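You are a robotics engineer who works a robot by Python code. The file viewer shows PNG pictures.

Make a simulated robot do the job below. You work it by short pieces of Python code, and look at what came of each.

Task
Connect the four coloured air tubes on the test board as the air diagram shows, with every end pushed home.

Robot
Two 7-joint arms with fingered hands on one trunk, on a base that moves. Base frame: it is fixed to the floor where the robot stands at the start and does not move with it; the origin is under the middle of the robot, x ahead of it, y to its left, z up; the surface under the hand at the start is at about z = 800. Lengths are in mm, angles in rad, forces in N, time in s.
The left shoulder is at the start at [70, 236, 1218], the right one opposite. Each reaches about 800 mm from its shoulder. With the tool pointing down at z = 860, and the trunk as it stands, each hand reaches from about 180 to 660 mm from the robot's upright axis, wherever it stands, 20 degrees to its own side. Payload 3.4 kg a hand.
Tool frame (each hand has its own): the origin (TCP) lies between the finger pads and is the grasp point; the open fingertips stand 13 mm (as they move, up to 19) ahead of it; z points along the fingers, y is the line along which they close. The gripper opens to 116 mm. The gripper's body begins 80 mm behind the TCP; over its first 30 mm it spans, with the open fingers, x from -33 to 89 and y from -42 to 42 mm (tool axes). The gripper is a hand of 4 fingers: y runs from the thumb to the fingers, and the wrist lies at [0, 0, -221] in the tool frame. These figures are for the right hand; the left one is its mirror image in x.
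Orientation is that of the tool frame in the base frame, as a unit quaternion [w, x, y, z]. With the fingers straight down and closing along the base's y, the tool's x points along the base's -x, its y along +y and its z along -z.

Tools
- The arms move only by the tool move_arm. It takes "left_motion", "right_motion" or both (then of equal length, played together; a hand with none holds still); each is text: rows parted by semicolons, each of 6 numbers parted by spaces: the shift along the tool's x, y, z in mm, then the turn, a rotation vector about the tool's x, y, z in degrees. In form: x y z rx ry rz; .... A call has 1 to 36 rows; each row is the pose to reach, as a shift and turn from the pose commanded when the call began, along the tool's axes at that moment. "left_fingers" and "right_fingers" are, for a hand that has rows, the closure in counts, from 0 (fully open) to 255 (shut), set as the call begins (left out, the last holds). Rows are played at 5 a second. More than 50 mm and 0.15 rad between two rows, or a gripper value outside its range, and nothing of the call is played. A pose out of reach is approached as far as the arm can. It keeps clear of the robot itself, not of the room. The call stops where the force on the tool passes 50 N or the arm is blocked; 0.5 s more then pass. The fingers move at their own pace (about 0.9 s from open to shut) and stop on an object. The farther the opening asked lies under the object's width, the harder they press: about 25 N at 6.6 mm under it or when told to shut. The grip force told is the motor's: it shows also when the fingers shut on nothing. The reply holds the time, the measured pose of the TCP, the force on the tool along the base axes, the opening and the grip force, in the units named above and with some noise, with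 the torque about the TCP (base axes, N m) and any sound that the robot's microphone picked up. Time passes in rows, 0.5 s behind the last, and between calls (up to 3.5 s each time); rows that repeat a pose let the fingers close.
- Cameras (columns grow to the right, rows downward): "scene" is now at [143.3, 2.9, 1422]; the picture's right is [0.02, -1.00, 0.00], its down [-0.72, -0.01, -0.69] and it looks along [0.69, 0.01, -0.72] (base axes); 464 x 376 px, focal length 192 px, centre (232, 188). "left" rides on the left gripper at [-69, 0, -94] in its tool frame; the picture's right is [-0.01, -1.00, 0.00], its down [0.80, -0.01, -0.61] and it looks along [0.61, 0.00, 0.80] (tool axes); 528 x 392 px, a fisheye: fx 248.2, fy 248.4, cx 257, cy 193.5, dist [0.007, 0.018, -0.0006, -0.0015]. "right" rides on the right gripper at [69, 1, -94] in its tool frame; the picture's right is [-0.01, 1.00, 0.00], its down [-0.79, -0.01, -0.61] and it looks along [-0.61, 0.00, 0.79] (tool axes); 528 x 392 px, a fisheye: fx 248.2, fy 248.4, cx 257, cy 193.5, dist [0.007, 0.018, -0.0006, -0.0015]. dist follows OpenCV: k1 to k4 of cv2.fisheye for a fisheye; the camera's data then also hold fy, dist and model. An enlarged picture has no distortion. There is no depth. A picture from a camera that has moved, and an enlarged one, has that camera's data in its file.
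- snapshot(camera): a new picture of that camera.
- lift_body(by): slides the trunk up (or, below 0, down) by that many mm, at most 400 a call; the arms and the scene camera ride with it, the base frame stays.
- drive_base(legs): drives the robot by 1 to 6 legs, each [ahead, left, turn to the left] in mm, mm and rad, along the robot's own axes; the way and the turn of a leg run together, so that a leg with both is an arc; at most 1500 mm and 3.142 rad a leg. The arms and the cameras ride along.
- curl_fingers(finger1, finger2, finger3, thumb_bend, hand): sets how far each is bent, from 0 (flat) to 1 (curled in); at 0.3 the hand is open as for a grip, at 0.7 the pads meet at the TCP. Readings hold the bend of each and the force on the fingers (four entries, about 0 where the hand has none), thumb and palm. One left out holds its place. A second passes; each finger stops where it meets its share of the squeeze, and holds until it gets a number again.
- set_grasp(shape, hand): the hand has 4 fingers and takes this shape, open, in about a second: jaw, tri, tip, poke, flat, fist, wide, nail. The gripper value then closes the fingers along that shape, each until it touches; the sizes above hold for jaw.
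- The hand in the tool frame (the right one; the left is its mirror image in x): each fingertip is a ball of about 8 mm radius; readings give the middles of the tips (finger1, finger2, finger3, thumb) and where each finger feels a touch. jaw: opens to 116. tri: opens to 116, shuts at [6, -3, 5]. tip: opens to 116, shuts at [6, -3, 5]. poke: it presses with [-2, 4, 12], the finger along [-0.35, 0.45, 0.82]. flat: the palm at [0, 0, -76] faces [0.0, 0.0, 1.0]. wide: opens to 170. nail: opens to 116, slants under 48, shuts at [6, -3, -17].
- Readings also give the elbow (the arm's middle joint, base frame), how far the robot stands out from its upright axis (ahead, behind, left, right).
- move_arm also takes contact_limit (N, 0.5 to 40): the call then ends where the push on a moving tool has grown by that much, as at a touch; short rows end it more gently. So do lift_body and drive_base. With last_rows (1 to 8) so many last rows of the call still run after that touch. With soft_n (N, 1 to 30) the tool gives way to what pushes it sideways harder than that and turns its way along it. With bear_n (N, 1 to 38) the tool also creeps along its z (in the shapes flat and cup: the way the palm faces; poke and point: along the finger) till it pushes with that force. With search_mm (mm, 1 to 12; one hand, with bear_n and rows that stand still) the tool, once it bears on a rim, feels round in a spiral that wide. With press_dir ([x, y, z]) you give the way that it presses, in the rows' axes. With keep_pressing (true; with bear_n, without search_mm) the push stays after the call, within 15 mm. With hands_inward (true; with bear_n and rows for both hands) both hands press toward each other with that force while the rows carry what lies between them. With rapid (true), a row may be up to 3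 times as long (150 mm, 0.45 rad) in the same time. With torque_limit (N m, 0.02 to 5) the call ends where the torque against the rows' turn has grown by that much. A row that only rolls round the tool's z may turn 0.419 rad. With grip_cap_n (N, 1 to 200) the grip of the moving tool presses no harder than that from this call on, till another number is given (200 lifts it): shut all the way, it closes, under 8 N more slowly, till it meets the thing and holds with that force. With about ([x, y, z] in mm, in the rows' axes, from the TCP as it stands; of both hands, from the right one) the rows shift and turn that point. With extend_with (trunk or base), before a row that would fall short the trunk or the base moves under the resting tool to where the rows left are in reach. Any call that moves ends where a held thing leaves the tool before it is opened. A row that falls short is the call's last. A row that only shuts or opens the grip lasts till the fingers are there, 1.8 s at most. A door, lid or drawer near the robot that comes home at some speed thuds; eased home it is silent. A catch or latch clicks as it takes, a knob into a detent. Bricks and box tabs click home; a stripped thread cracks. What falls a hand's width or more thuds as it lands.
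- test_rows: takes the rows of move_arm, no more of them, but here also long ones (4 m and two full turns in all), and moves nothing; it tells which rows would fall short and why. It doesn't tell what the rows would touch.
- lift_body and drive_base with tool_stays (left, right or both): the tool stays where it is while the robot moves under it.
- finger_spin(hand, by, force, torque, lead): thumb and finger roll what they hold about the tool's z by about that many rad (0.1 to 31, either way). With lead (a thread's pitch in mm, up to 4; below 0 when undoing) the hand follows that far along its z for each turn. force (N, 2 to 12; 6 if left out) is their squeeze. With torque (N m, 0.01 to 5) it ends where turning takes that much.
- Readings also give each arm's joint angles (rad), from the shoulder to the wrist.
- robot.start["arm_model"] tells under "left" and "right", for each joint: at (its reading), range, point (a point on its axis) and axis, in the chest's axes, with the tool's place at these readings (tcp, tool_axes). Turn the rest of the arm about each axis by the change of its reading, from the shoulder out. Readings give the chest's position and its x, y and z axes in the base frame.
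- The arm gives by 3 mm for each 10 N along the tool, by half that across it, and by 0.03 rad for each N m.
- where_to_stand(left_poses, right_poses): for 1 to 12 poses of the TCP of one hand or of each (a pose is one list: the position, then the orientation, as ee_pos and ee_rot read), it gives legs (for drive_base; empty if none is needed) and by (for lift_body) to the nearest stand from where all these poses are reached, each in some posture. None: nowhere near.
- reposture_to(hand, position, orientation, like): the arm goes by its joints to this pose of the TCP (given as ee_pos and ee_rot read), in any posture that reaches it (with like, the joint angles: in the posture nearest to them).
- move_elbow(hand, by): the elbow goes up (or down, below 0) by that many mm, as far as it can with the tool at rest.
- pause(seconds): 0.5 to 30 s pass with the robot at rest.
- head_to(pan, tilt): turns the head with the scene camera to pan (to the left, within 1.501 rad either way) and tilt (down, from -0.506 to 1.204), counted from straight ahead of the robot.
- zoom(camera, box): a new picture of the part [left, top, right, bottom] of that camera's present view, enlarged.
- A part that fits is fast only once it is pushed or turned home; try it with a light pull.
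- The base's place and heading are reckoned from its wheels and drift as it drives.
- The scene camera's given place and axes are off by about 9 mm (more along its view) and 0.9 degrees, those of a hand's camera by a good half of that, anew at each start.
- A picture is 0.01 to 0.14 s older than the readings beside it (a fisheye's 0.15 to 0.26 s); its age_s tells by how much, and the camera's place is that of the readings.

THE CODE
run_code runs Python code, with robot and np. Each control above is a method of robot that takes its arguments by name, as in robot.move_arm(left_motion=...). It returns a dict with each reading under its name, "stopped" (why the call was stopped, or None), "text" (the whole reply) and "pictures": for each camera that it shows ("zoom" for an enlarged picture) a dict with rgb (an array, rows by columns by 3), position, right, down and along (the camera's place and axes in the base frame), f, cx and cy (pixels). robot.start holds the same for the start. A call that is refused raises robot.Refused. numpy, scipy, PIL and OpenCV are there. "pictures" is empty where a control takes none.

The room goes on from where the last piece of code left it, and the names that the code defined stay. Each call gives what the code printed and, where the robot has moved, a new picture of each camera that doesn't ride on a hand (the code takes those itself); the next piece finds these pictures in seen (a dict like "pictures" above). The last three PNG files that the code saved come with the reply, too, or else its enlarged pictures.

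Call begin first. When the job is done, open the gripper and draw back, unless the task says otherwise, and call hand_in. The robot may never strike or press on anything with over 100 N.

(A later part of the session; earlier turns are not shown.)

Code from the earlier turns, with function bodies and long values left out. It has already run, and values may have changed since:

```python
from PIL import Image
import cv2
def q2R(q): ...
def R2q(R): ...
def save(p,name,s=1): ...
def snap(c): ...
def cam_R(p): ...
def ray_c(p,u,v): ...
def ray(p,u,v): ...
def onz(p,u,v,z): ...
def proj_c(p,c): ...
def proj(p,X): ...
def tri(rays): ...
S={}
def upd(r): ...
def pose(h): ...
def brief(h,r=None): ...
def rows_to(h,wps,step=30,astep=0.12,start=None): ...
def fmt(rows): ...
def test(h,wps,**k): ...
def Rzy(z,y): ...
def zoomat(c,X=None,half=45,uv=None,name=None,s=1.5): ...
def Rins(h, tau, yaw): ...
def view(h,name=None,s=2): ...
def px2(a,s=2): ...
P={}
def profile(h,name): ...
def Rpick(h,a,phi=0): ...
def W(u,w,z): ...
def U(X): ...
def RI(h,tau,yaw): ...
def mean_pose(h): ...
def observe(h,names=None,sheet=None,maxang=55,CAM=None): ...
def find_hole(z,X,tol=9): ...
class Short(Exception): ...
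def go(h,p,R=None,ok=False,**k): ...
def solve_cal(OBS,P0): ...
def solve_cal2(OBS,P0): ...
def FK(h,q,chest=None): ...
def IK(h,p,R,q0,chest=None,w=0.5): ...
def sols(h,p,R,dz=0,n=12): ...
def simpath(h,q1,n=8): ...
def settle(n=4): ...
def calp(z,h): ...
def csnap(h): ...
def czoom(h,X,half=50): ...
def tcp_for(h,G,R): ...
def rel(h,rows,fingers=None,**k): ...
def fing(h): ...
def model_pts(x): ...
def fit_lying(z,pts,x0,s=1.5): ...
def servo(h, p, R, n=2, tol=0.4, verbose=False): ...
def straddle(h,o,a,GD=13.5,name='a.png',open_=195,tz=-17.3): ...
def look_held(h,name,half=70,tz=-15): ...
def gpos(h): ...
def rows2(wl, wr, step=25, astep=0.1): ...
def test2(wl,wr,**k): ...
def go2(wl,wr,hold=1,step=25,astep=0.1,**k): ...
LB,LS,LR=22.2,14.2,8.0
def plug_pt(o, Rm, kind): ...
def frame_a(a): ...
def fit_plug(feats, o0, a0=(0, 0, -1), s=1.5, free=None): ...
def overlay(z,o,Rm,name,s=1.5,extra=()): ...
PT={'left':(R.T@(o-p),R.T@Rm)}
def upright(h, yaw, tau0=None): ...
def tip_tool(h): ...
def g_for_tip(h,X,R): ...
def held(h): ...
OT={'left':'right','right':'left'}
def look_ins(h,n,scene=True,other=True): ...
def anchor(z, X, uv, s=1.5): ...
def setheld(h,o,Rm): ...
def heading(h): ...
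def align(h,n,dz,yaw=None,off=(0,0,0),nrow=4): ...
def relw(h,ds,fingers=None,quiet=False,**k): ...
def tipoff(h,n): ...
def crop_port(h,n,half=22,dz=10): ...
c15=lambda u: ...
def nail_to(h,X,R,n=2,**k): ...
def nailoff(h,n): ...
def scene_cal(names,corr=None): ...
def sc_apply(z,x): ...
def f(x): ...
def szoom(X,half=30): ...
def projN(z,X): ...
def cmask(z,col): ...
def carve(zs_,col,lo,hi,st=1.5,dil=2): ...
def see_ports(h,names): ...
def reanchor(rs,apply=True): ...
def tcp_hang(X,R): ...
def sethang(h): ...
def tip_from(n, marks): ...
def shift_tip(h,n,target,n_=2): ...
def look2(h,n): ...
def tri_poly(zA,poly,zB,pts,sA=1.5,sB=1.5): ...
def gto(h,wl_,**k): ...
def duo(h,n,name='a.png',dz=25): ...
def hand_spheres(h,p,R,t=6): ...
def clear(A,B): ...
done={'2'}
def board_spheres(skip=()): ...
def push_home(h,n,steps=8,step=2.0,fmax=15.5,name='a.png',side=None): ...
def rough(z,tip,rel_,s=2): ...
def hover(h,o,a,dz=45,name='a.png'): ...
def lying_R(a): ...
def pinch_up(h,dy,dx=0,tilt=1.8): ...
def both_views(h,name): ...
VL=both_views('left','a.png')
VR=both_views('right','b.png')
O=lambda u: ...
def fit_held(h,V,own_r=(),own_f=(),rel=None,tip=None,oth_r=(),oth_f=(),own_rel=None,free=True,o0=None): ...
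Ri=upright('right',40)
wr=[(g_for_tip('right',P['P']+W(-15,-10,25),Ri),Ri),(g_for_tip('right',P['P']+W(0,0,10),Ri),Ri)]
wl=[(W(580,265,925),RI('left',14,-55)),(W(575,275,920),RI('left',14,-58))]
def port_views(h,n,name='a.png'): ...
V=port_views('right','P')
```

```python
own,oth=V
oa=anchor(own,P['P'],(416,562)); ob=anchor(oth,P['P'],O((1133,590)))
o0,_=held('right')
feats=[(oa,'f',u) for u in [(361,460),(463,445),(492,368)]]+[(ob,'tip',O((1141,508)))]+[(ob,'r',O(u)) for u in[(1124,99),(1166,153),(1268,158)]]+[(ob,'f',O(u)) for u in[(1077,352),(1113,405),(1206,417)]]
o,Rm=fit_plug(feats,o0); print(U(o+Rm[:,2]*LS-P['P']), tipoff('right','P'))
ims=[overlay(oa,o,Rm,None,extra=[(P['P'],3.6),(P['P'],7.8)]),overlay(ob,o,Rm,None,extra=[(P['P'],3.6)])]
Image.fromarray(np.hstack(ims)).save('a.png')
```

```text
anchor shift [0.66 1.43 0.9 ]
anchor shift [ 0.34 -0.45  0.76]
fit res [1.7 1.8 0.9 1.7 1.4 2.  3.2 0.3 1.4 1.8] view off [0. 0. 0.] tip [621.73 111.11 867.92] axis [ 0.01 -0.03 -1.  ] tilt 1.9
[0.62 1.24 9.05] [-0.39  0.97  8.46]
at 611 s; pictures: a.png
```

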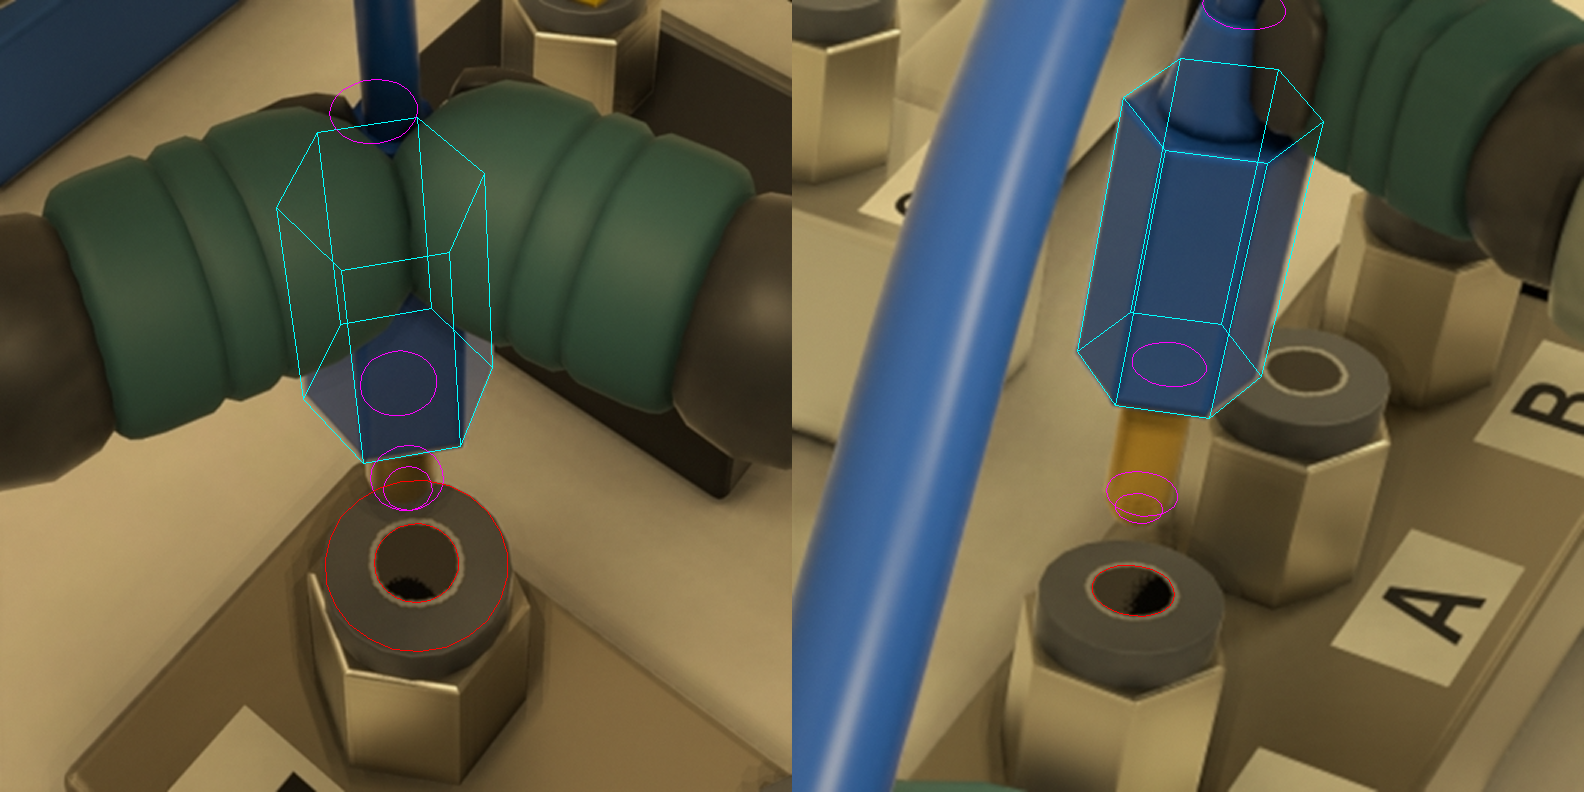

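```python
setheld('right',o,Rm)
shift_tip('right','P',[0,0,2.5]); fing('right')
V=port_views('right','P')
```

```text
in tool [-44.8    0.56  -9.03] [-1.    0.04 -0.01]
now [2.04 0.15 0.93]
  tips [[19.0, 6.8, -16.8], [-18.4, 6.8, -16.7], [-19.3, -6.1, -20.4], [18.9, -5.1, -18.2]] 
  ff [0.0, 12.0, 11.4, 0.0, 0.0, 0.0] touch [None, [-23.3, 4.1, -10.3], [-23.0, -4.1, -12.6], None] bend [0.76, 0.75, 0.77, 0.56] M [-0.03, -0.02, -0.05]
at 619 s; pictures: scene, a.png
```

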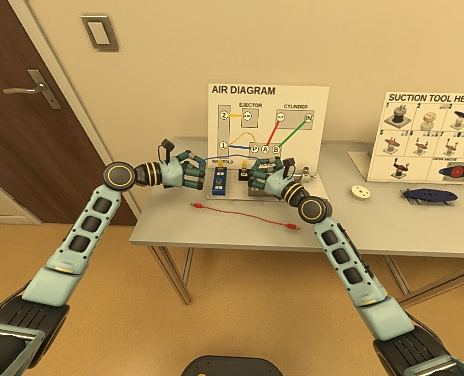

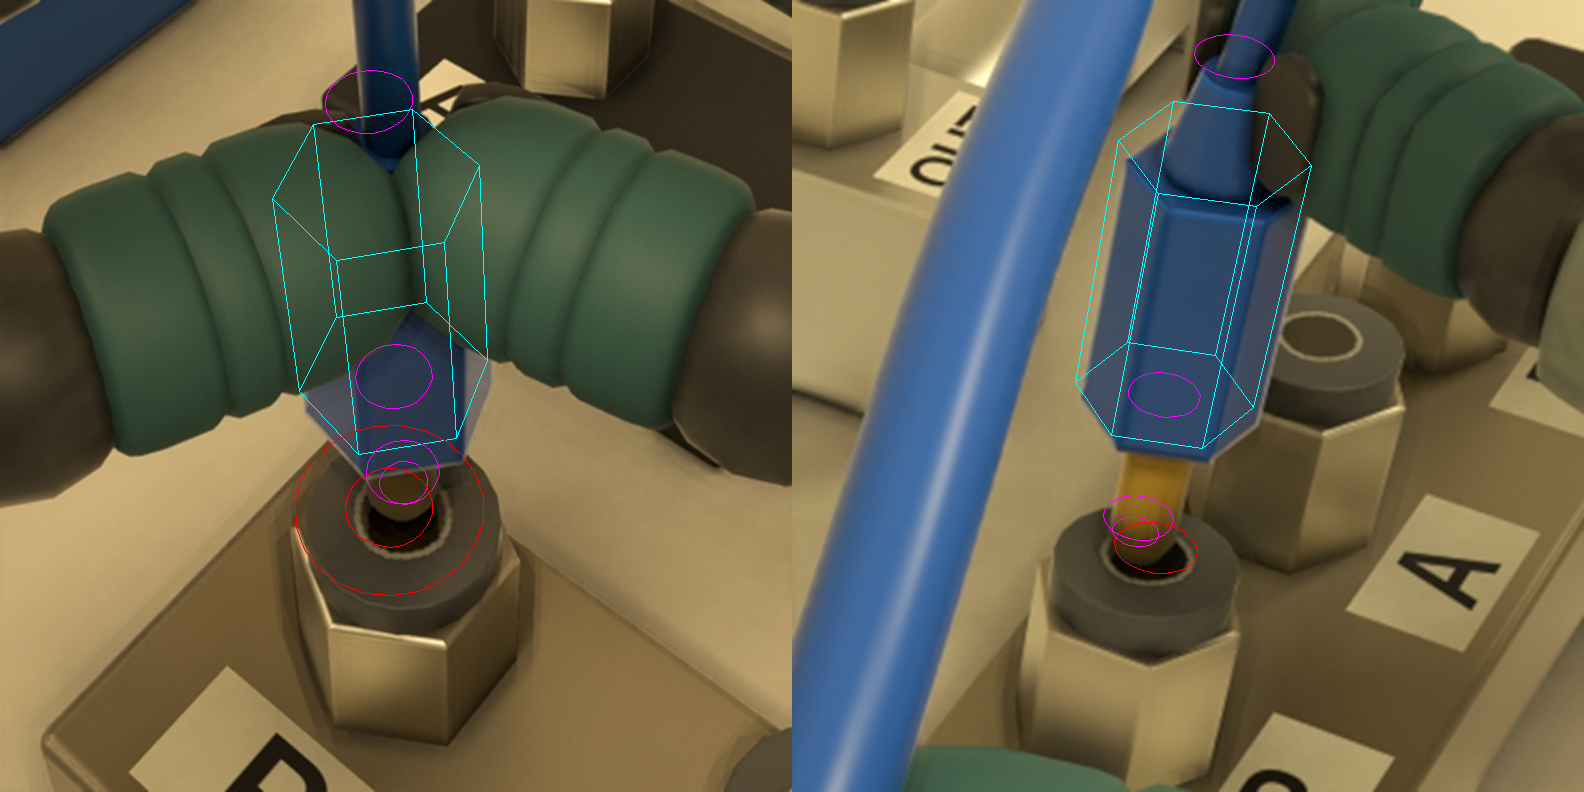

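```python
r=relw('right',[[0,0,-d] for d in np.arange(1,8.1,1)],contact_limit=3.5); settle(2); print(tipoff('right','P'),nailoff('right','P'),U(S['right_Fm'])); fing('right')
V=port_views('right','P')
```

```text
>> stopped in row 8 (right hand): the force on the tool changed by as much as was asked; the commanded pose now lies on the row's line, as far along as the tool got
[ 0.52  0.92 -4.97] [-1.75 -0.05 35.02] [ 0.2   0.19 -0.36]
  tips [[19.0, 6.8, -16.8], [-19.4, 8.0, -17.8], [-19.3, -6.1, -20.4], [18.9, -5.1, -18.2]] 
  ff [0.1, 12.3, 11.8, 0.0, 0.0, 0.0] touch [None, [-23.2, 3.6, -8.6], [-23.7, -3.5, -12.1], None] bend [0.76, 0.75, 0.77, 0.56] M [0.01, 0.0, 0.0]
at 622 s; pictures: scene, a.png
```

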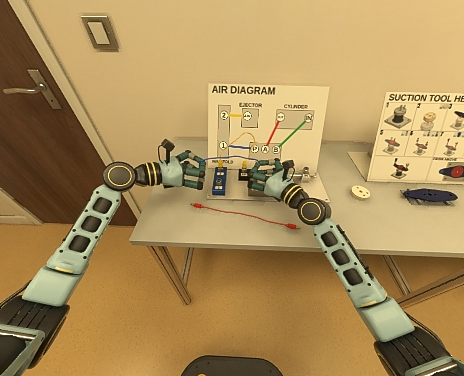

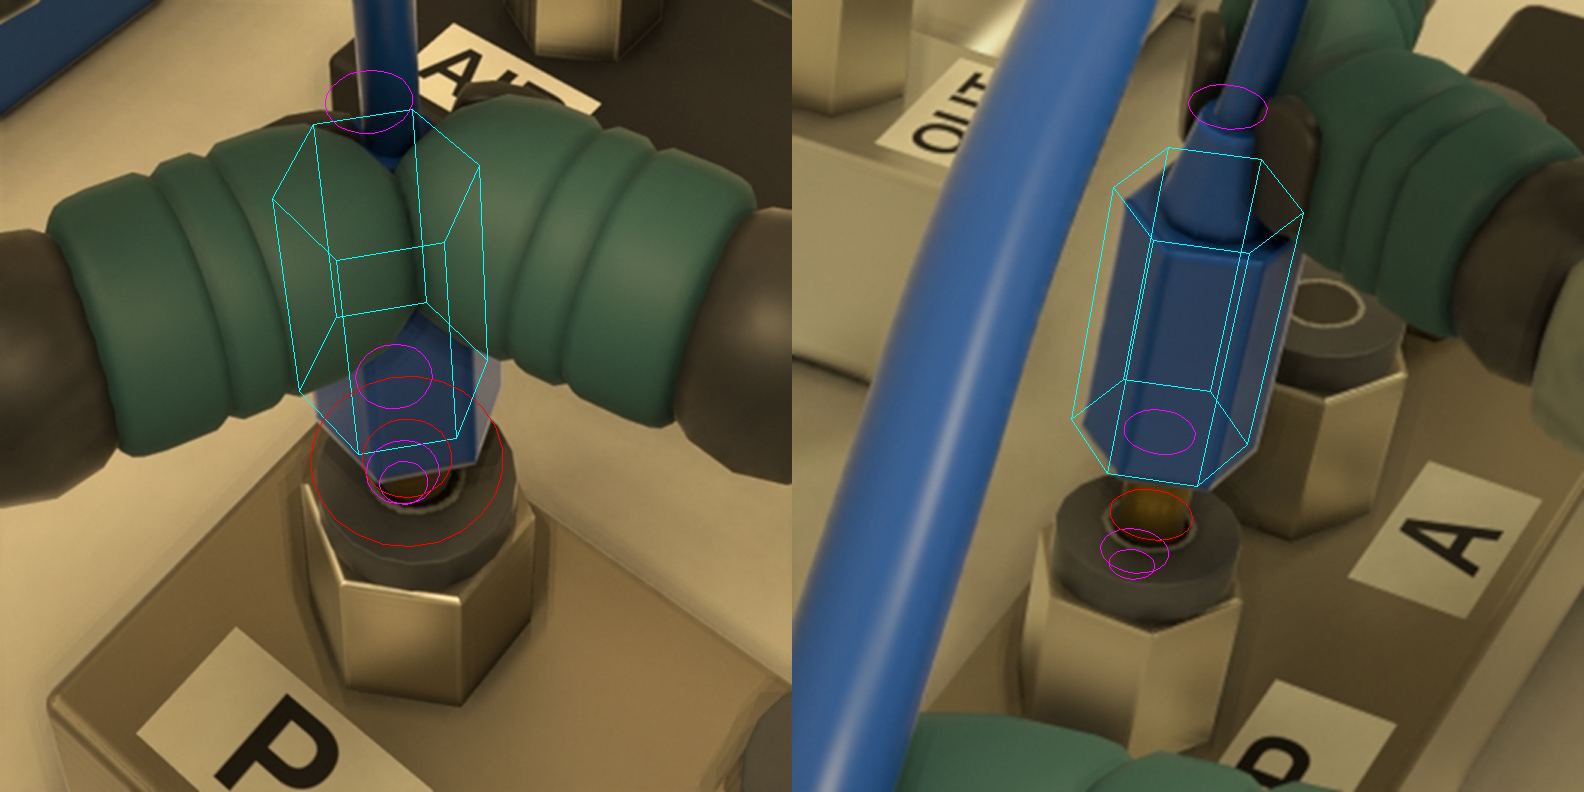

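```python
print(push_home('right','P',steps=12))
```

```text
[-1.76  0.05 34.9 ] [-0.45  0.72  3.2 ] [13.1, 12.1] [[-23.3, 3.5, -9.2], [-23.2, -3.4, -12.7]]
[-0.92 -0.32 32.02] [-0.77 -0.24  3.1 ] [12.4, 12.8] [[-23.2, 4.0, -10.1], [-23.8, -4.0, -11.7]]
[-1.2  -0.09 31.62] [-0.48  0.62  5.6 ] [13.1, 12.5] [[-22.8, 4.8, -9.4], [-23.2, -4.1, -12.9]]
[-1.13 -0.57 31.3 ] [ 0.2  -0.04  8.1 ] [14.0, 12.7] [[-23.5, 3.3, -8.8], [-23.4, -3.9, -10.8]]
[-1.59  0.47 29.99] [-0.28 -0.35  9.6 ] [14.4, 12.6] [[-23.9, 3.6, -8.9], [-23.8, -3.5, -11.8]]
[-0.95 -1.26 27.91] [ 1.65 -3.14 10.5 ] [0.0, 0.0] [[-23.9, 3.6, -8.9], [-23.8, -3.5, -11.8]]
False
at 626 s; pictures: scene, a.png
```

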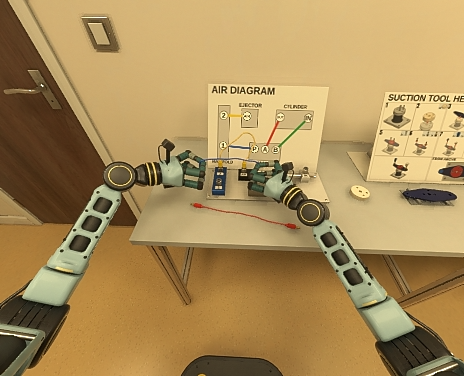

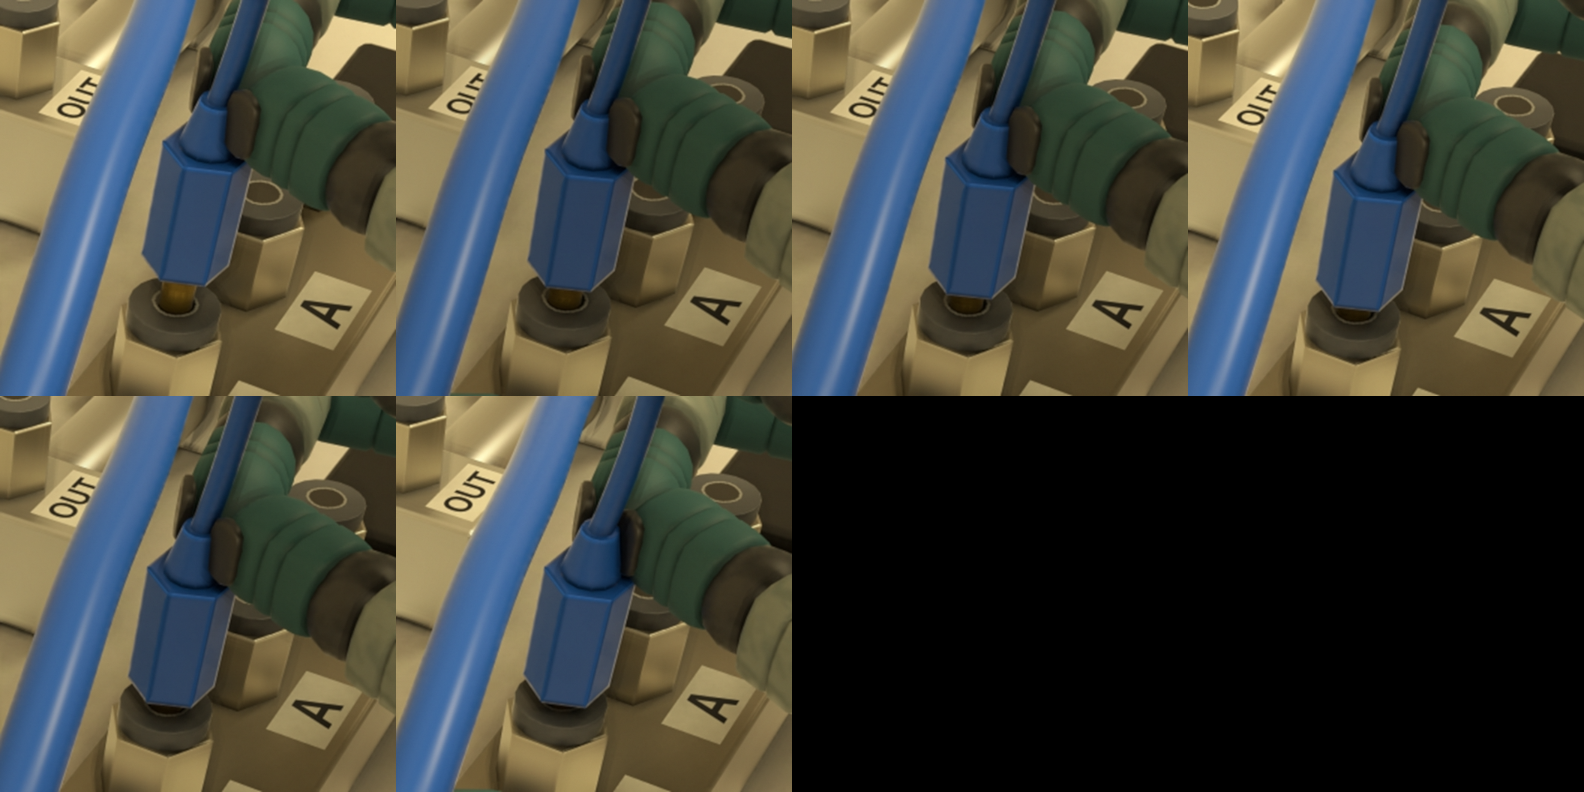

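```python
settle(2); fing('right'); print(U(S['right_Fm']),nailoff('right','P'))
a=czoom('right',P['P']+[0,0,22],half=55); b=czoom('left',P['P']+[0,0,20],half=24)
Image.fromarray(np.hstack([a['rgb'],b['rgb']]).astype(np.uint8)).resize((1584,792),Image.BICUBIC).save('a.png')
```

```text
tips [[19.0, 6.8, -16.8], [-19.2, 6.9, -17.3], [-19.2, -2.3, -22.3], [18.9, -5.1, -18.2]] 
  ff [0.1, 0.0, 0.1, 0.1, 0.0, 0.0] touch [None, [-23.9, 3.6, -8.9], [-23.8, -3.5, -11.8], None] bend [0.76, 0.76, 0.79, 0.56] M [-0.23, 0.05, 0.02]
[ 0.57 -3.22  9.93] [-1.   -1.23 27.9 ]
at 627 s; pictures: scene, a.png
```

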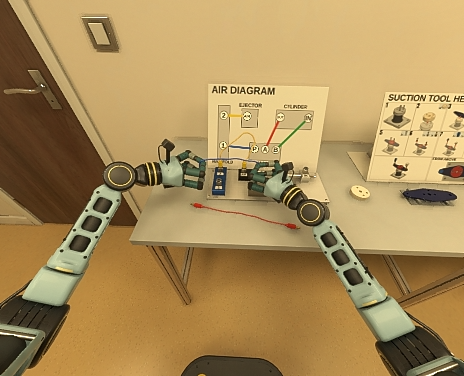

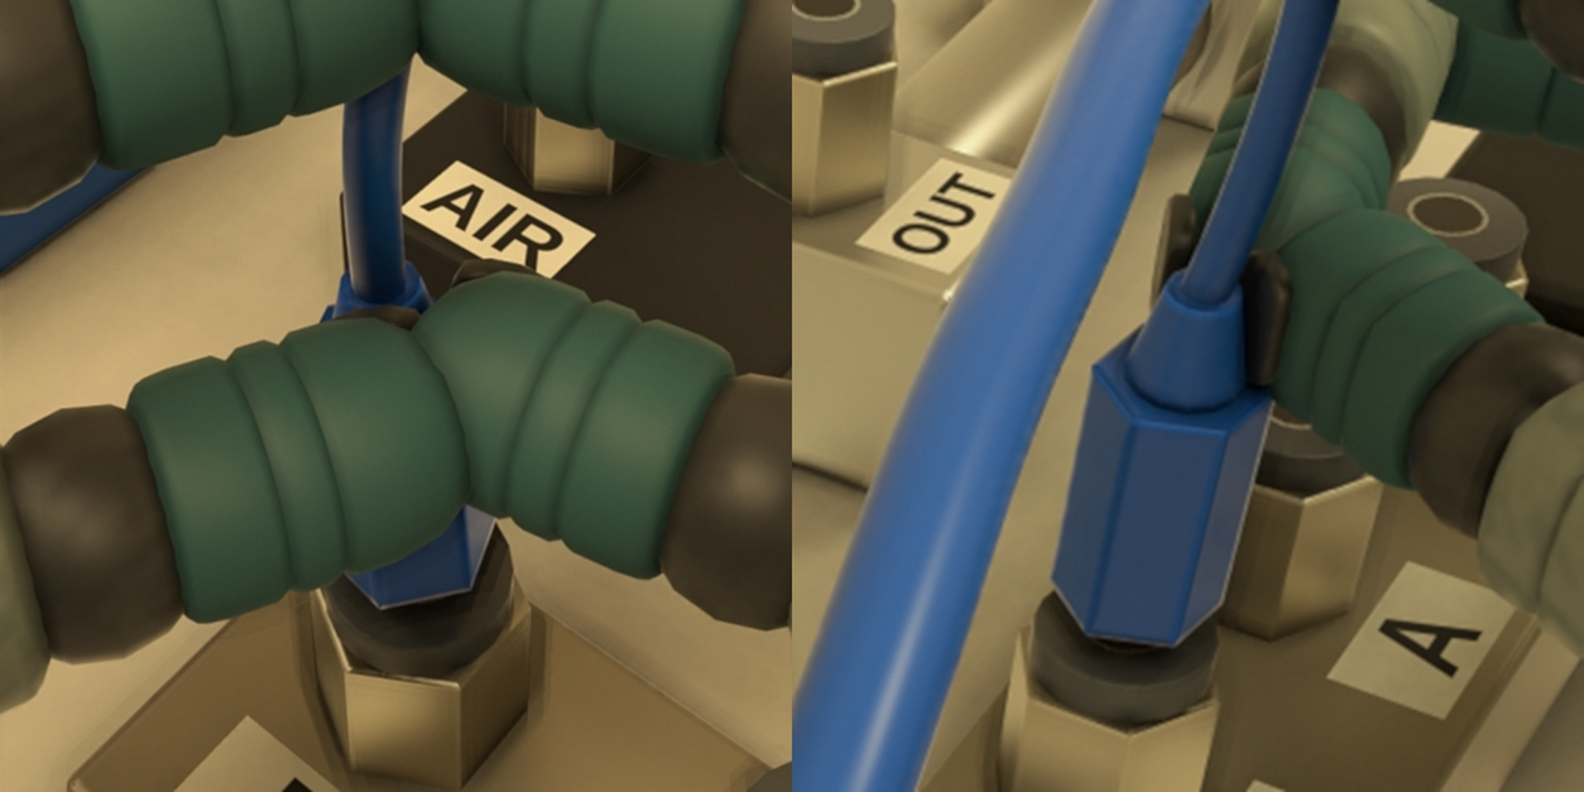

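```python
tiles=[]; snapd=False
for i in range(6):
    r=relw('right',[[0,0,-0.8],[0,0,-1.6],[0,0,-1.6]])
    F=U(np.array(r['right_contact_force'])); print(nailoff('right','P'),F)
    snapd|='snap' in r['text']
    tiles.append(cv2.resize(np.asarray(czoom('left',P['P']+[0,0,18],half=28)['rgb']).astype(np.uint8),(396,396)))
    if np.linalg.norm(F)>15.5 or r['stopped'] or (F[2]<5 and not snapd): break
while len(tiles)%4: tiles.append(tiles[0]*0)
Image.fromarray(np.vstack([np.hstack(tiles[i:i+4]) for i in range(0,len(tiles),4)])).save('a.png'); print(snapd)
```

```text
[-1.25 -1.61 27.48] [ 1.49 -3.41 14.6 ]
  >> heard: snap
[-0.44 -1.59 24.39] [ 0.52 -1.35  9.3 ]
[-0.33 -1.89 24.18] [ 0.43 -1.74 11.9 ]
[-0.04 -2.1  24.09] [ 0.15 -2.5  13.8 ]
[-1.19 -2.86 23.47] [ 0.65 -3.94 20.9 ]
True
at 631 s; pictures: scene, a.png
```

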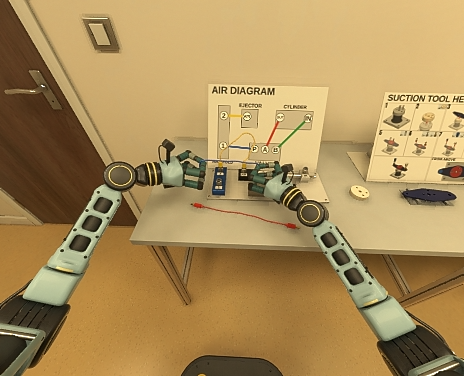

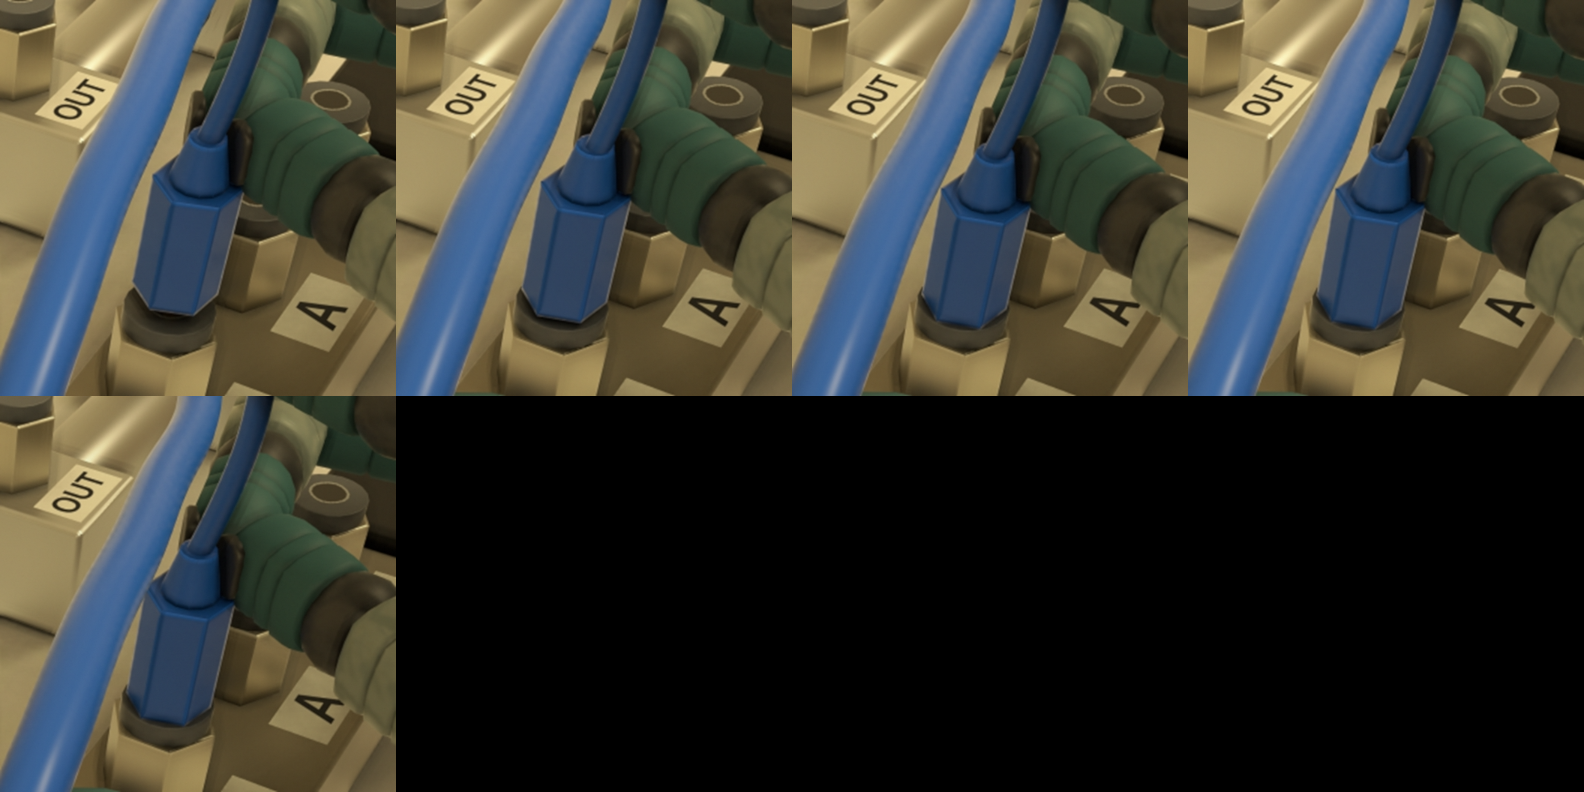

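```python
done.add('P')
relw('right',[[0,0,d] for d in(3,6,9,11,11)]); print(nailoff('right','P'),S['right_contact_force'])
rel('right',[[0]*6]*4,fingers=190); fing('right')
a=snap('right'); b=snap('left')
Image.fromarray(np.hstack([a['rgb'],b['rgb']]).astype(np.uint8)).resize((1584,588),Image.BICUBIC).save('a.png')
save(szoom(P['P']+W(0,60,50),50),'b.png',1.5); fing('left')
```

```text
[-1.43 -2.58 25.84] [2.4, -2.1, -1.5]
right t 633.8 stop None p [586.7 251.6 904.6] z [0.6 0.8 0. ] y [ 0.8  -0.6  -0.01] F [0.8, 0.4, -0.1] w 29.6 gf 0.1
  tips [[19.1, 22.1, -16.1], [-18.8, 23.8, -17.5], [-19.5, -21.6, -16.5], [18.3, -23.5, -17.1]] 
  ff [0.0, 0.1, 0.0, 0.0, 0.0, 0.1] touch [None, [-23.9, 3.6, -8.9], [-23.8, -3.5, -11.8], None] bend [0.63, 0.64, 0.64, 0.48] M [-0.01, -0.04, 0.03]
  tips [[-19.7, 7.2, -18.5], [18.7, 8.9, -18.0], [19.0, -8.7, -17.9], [-18.9, -5.7, -17.0]] 
  ff [0.0, 3.2, 3.0, 0.0, 0.0, 0.1] touch [None, [20.2, 2.7, -14.8], [19.7, -3.3, -15.1], None] bend [0.76, 0.75, 0.75, 0.55] M [-0.01, 0.0, -0.01]
at 634 s; pictures: scene, a.png, b.png
```

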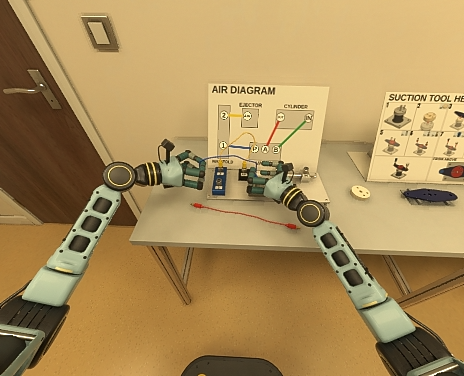

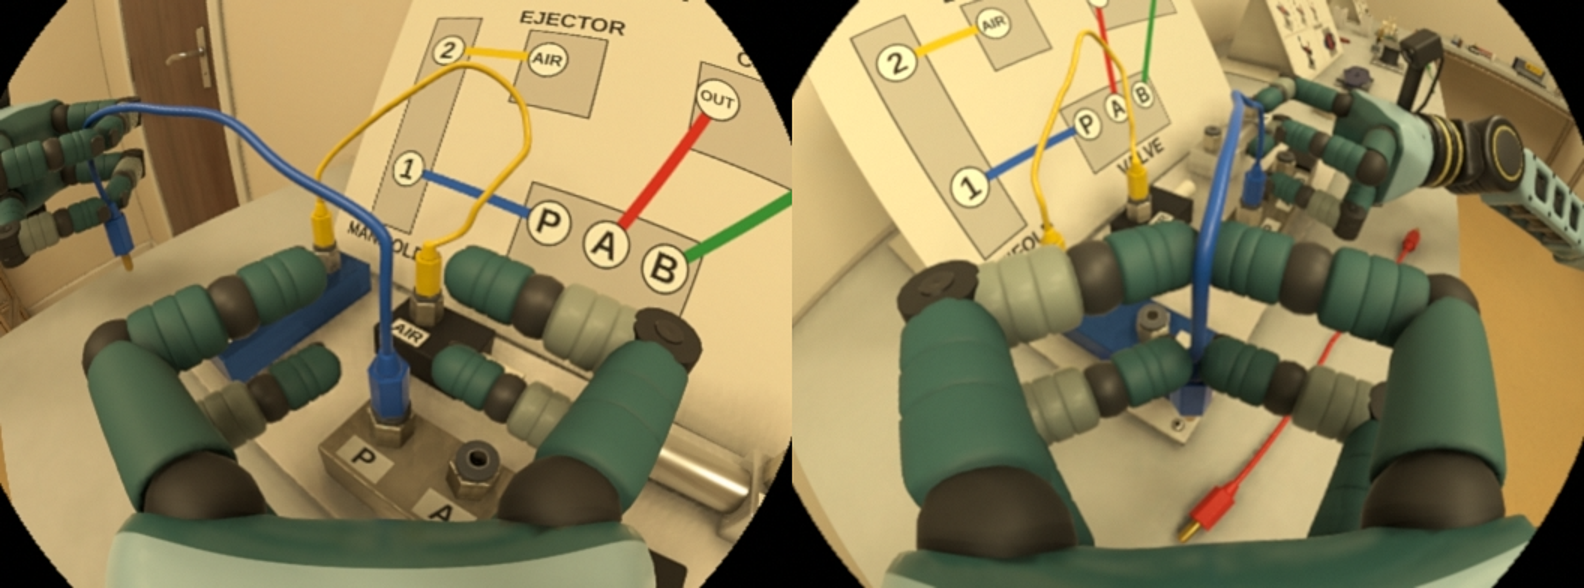

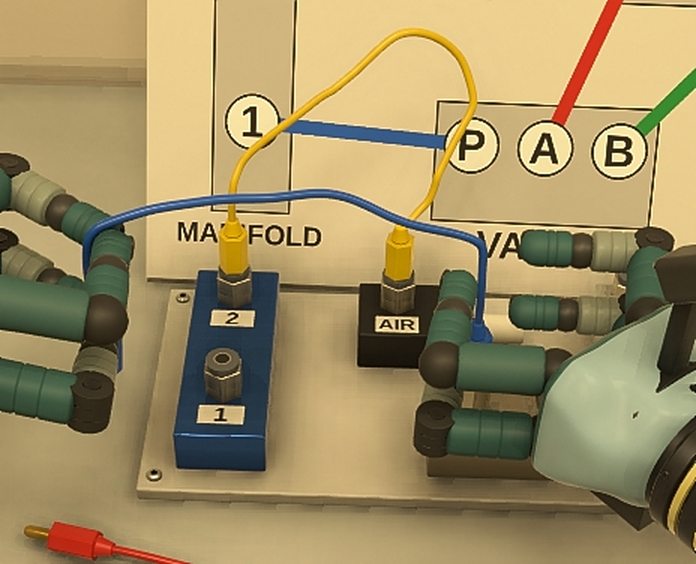

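```python
rel('right',[[0.1*d,0,-d,0,0,0] for d in(5,12,20,30,45,60)],contact_limit=3)
gto('right',[(W(535,95,900),RI('right',5,52))],step=15,fingers=120,contact_limit=4)
settle(3)
V=both_views('left','a.png'); fing('left')
o,Rm=held('left'); 
Image.fromarray(np.hstack([overlay(V[0],o,Rm,None),overlay(V[1],o,Rm,None)])).save('a.png')
```

```text
right t 636.8 stop None p [550.8 204.  910.9] z [0.61 0.8  0.  ] y [ 0.8  -0.61 -0.01] F [-0.2, -0.2, 0.2] w 29.6 gf 0.1
right [533.48  93.75 898.13] [0.211, 0.518, -0.4, 1.953, 1.312, -0.541, 0.892] [ 150.08 -206.21  865.9 ] None
  tips [[-19.7, 7.2, -18.5], [18.7, 8.9, -18.0], [19.0, -8.7, -17.9], [-18.9, -5.7, -17.0]] 
  ff [0.0, 3.2, 3.0, 0.0, 0.1, 0.1] touch [None, [19.3, 3.2, -15.2], [19.4, -2.7, -14.2], None] bend [0.76, 0.75, 0.75, 0.55] M [0.01, 0.01, 0.02]
at 641 s; pictures: scene, a.png
```

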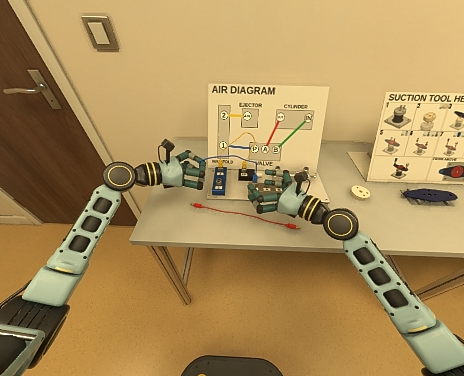

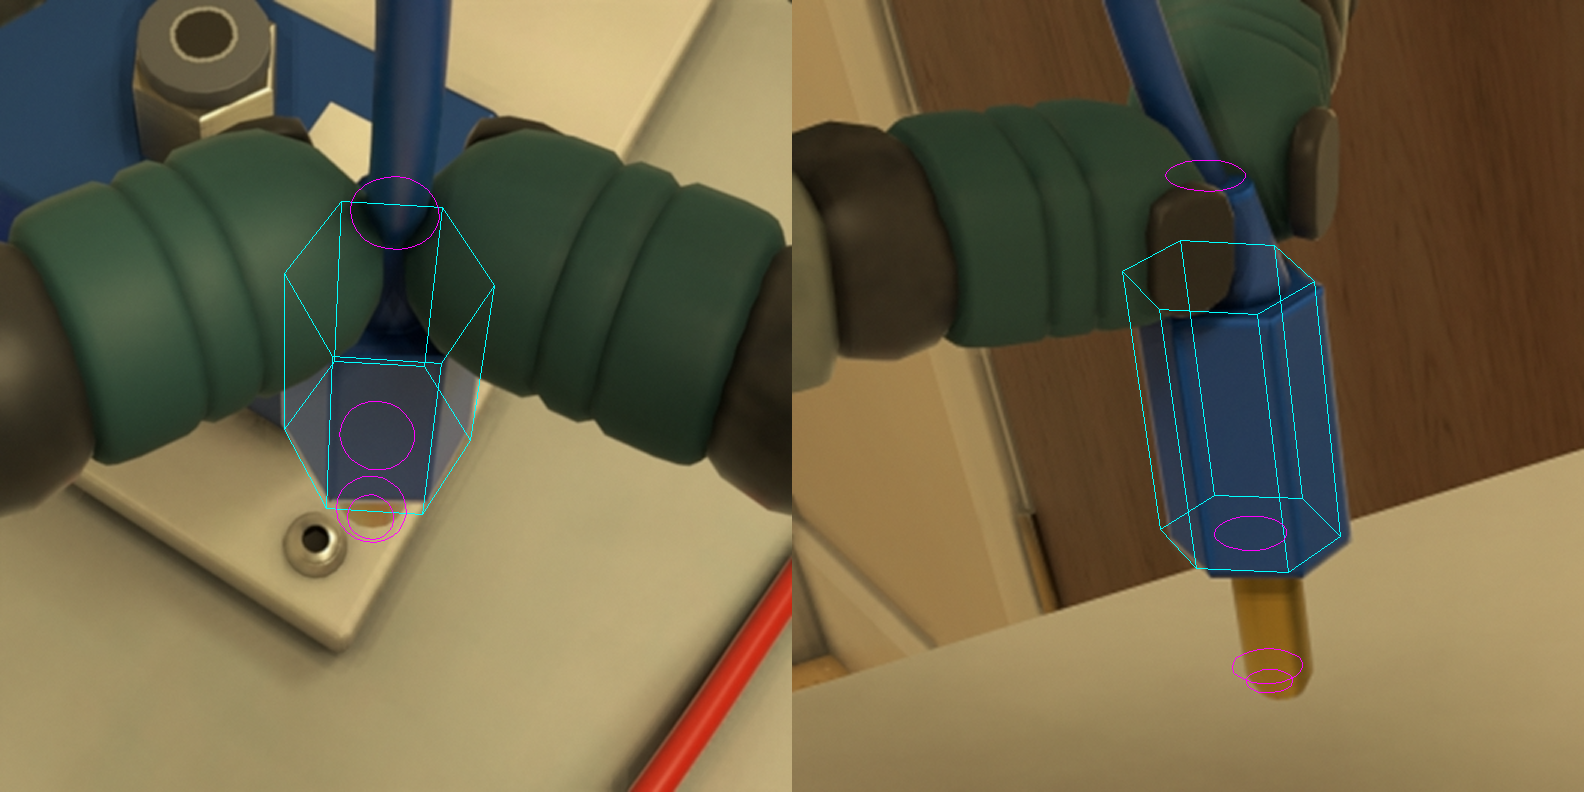

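```python
R=upright('left',-50)
for dz in (12,-14):
    p=P['1']+[0,0,dz]-R@tip_tool('left'); print(clear(hand_spheres('left',p,R,8),board_spheres(['1'])))
gto('left',[(g_for_tip('left',P['1']+[0,0,28],R),R)],step=10,astep=0.05,contact_limit=4)
p=P['1']+[0,0,11]-R@tip_tool('left')
go('left',p,R,step=5,quiet=True,contact_limit=4); servo('left',p,R); fing('left'); print(tipoff('left','1'))
V=port_views('left','1')
```

```text
(55.9, 'lo+', '2cone')
(42.6, 'lo+', 'manif')
left [622.17 232.89 926.49] [0.499, 0.342, -0.333, 1.613, 1.33, -0.74, 0.808] [218.11 473.5  880.2 ] None
  tips [[-19.7, 7.2, -18.5], [19.4, 8.1, -17.6], [19.0, -8.7, -17.9], [-18.9, -5.7, -17.0]] 
  ff [0.1, 2.9, 2.8, 0.0, 0.1, 0.0] touch [None, [19.8, 3.1, -15.4], [20.0, -3.4, -15.1], None] bend [0.76, 0.75, 0.75, 0.55] M [0.03, -0.02, -0.01]
[-0.35 -0.79 10.76]
at 651 s; pictures: scene, a.png
```

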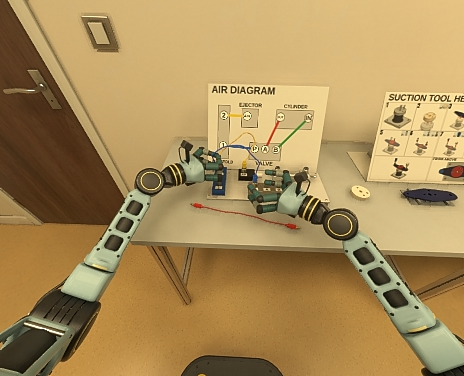

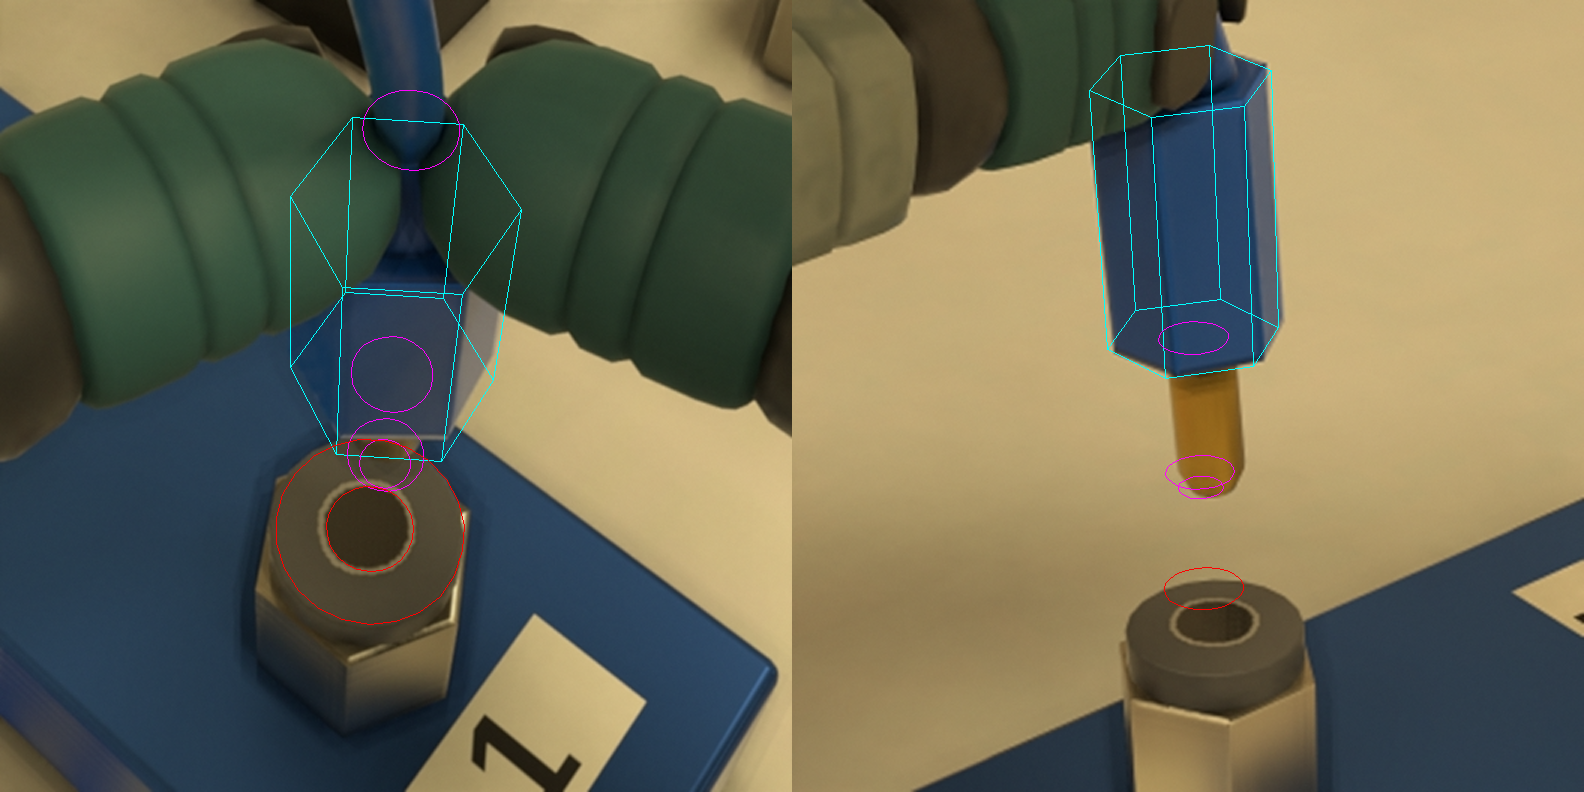

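```python
def refit(h,n,V,hole_own,hole_oth,own_f=(),own_r=(),tip=None,oth_r=(),oth_f=(),own_tip=None):
    oa=anchor(V[0],P[n],hole_own); ob=anchor(V[1],P[n],O(hole_oth))
    feats=[(oa,'f',u) for u in own_f]+[(oa,'r',u) for u in own_r]+[(ob,'r',O(u)) for u in oth_r]+[(ob,'f',O(u)) for u in oth_f]
    if tip: feats.append((ob,'tip',O(tip)))
    if own_tip: feats.append((oa,'tip',own_tip))
    o,Rm=fit_plug(feats,held(h)[0]); print('tip-port',U(o+Rm[:,2]*LS-P[n]),'before',tipoff(h,n))
    Image.fromarray(np.hstack([overlay(oa,o,Rm,None,extra=[(P[n],3.6),(P[n],7.8)]),overlay(ob,o,Rm,None,extra=[(P[n],3.6)])])).save('b.png')
    setheld(h,o,Rm); return o,Rm
refit('left','1',V,(366,527),(1214,621),own_f=[(340,437),(447,438),(495,356)],own_r=[(345,283),(465,286)],tip=(1212,487),oth_r=[(1272,66),(1257,101),(1163,113)],oth_f=[(1113,353),(1178,375),(1266,360),(1283,324)])
shift_tip('left','1',[0,0,3.0]); fing('left')
V=port_views('left','1')
```

```text
anchor shift [-0.24 -0.19 -0.02]
anchor shift [-0.18  1.79  2.55]
fit res [2.5 0.6 2.7 3.9 7.2 1.9 4.7 2.9 1.3 2.6 1.9 0.6 2. ] view off [0. 0. 0.] tip [624.24 229.   869.9 ] axis [ 0.01 -0.03 -1.  ] tilt 1.9
tip-port [-0.38 -0.95 13.96] before [-0.35 -0.79 10.76]
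in tool [44.47  0.18 -9.1 ] [ 0.99 -0.01  0.15]
now [-0.19 -0.7   3.39]
  tips [[-19.7, 7.2, -18.5], [19.4, 8.1, -17.6], [19.0, -8.7, -17.9], [-18.9, -5.7, -17.0]] 
  ff [0.0, 3.0, 2.9, 0.0, 0.0, 0.0] touch [None, [19.9, 2.8, -14.7], [19.9, -4.1, -14.6], None] bend [0.76, 0.75, 0.75, 0.55] M [-0.03, -0.01, -0.02]
at 658 s; pictures: scene, b.png, a.png
```

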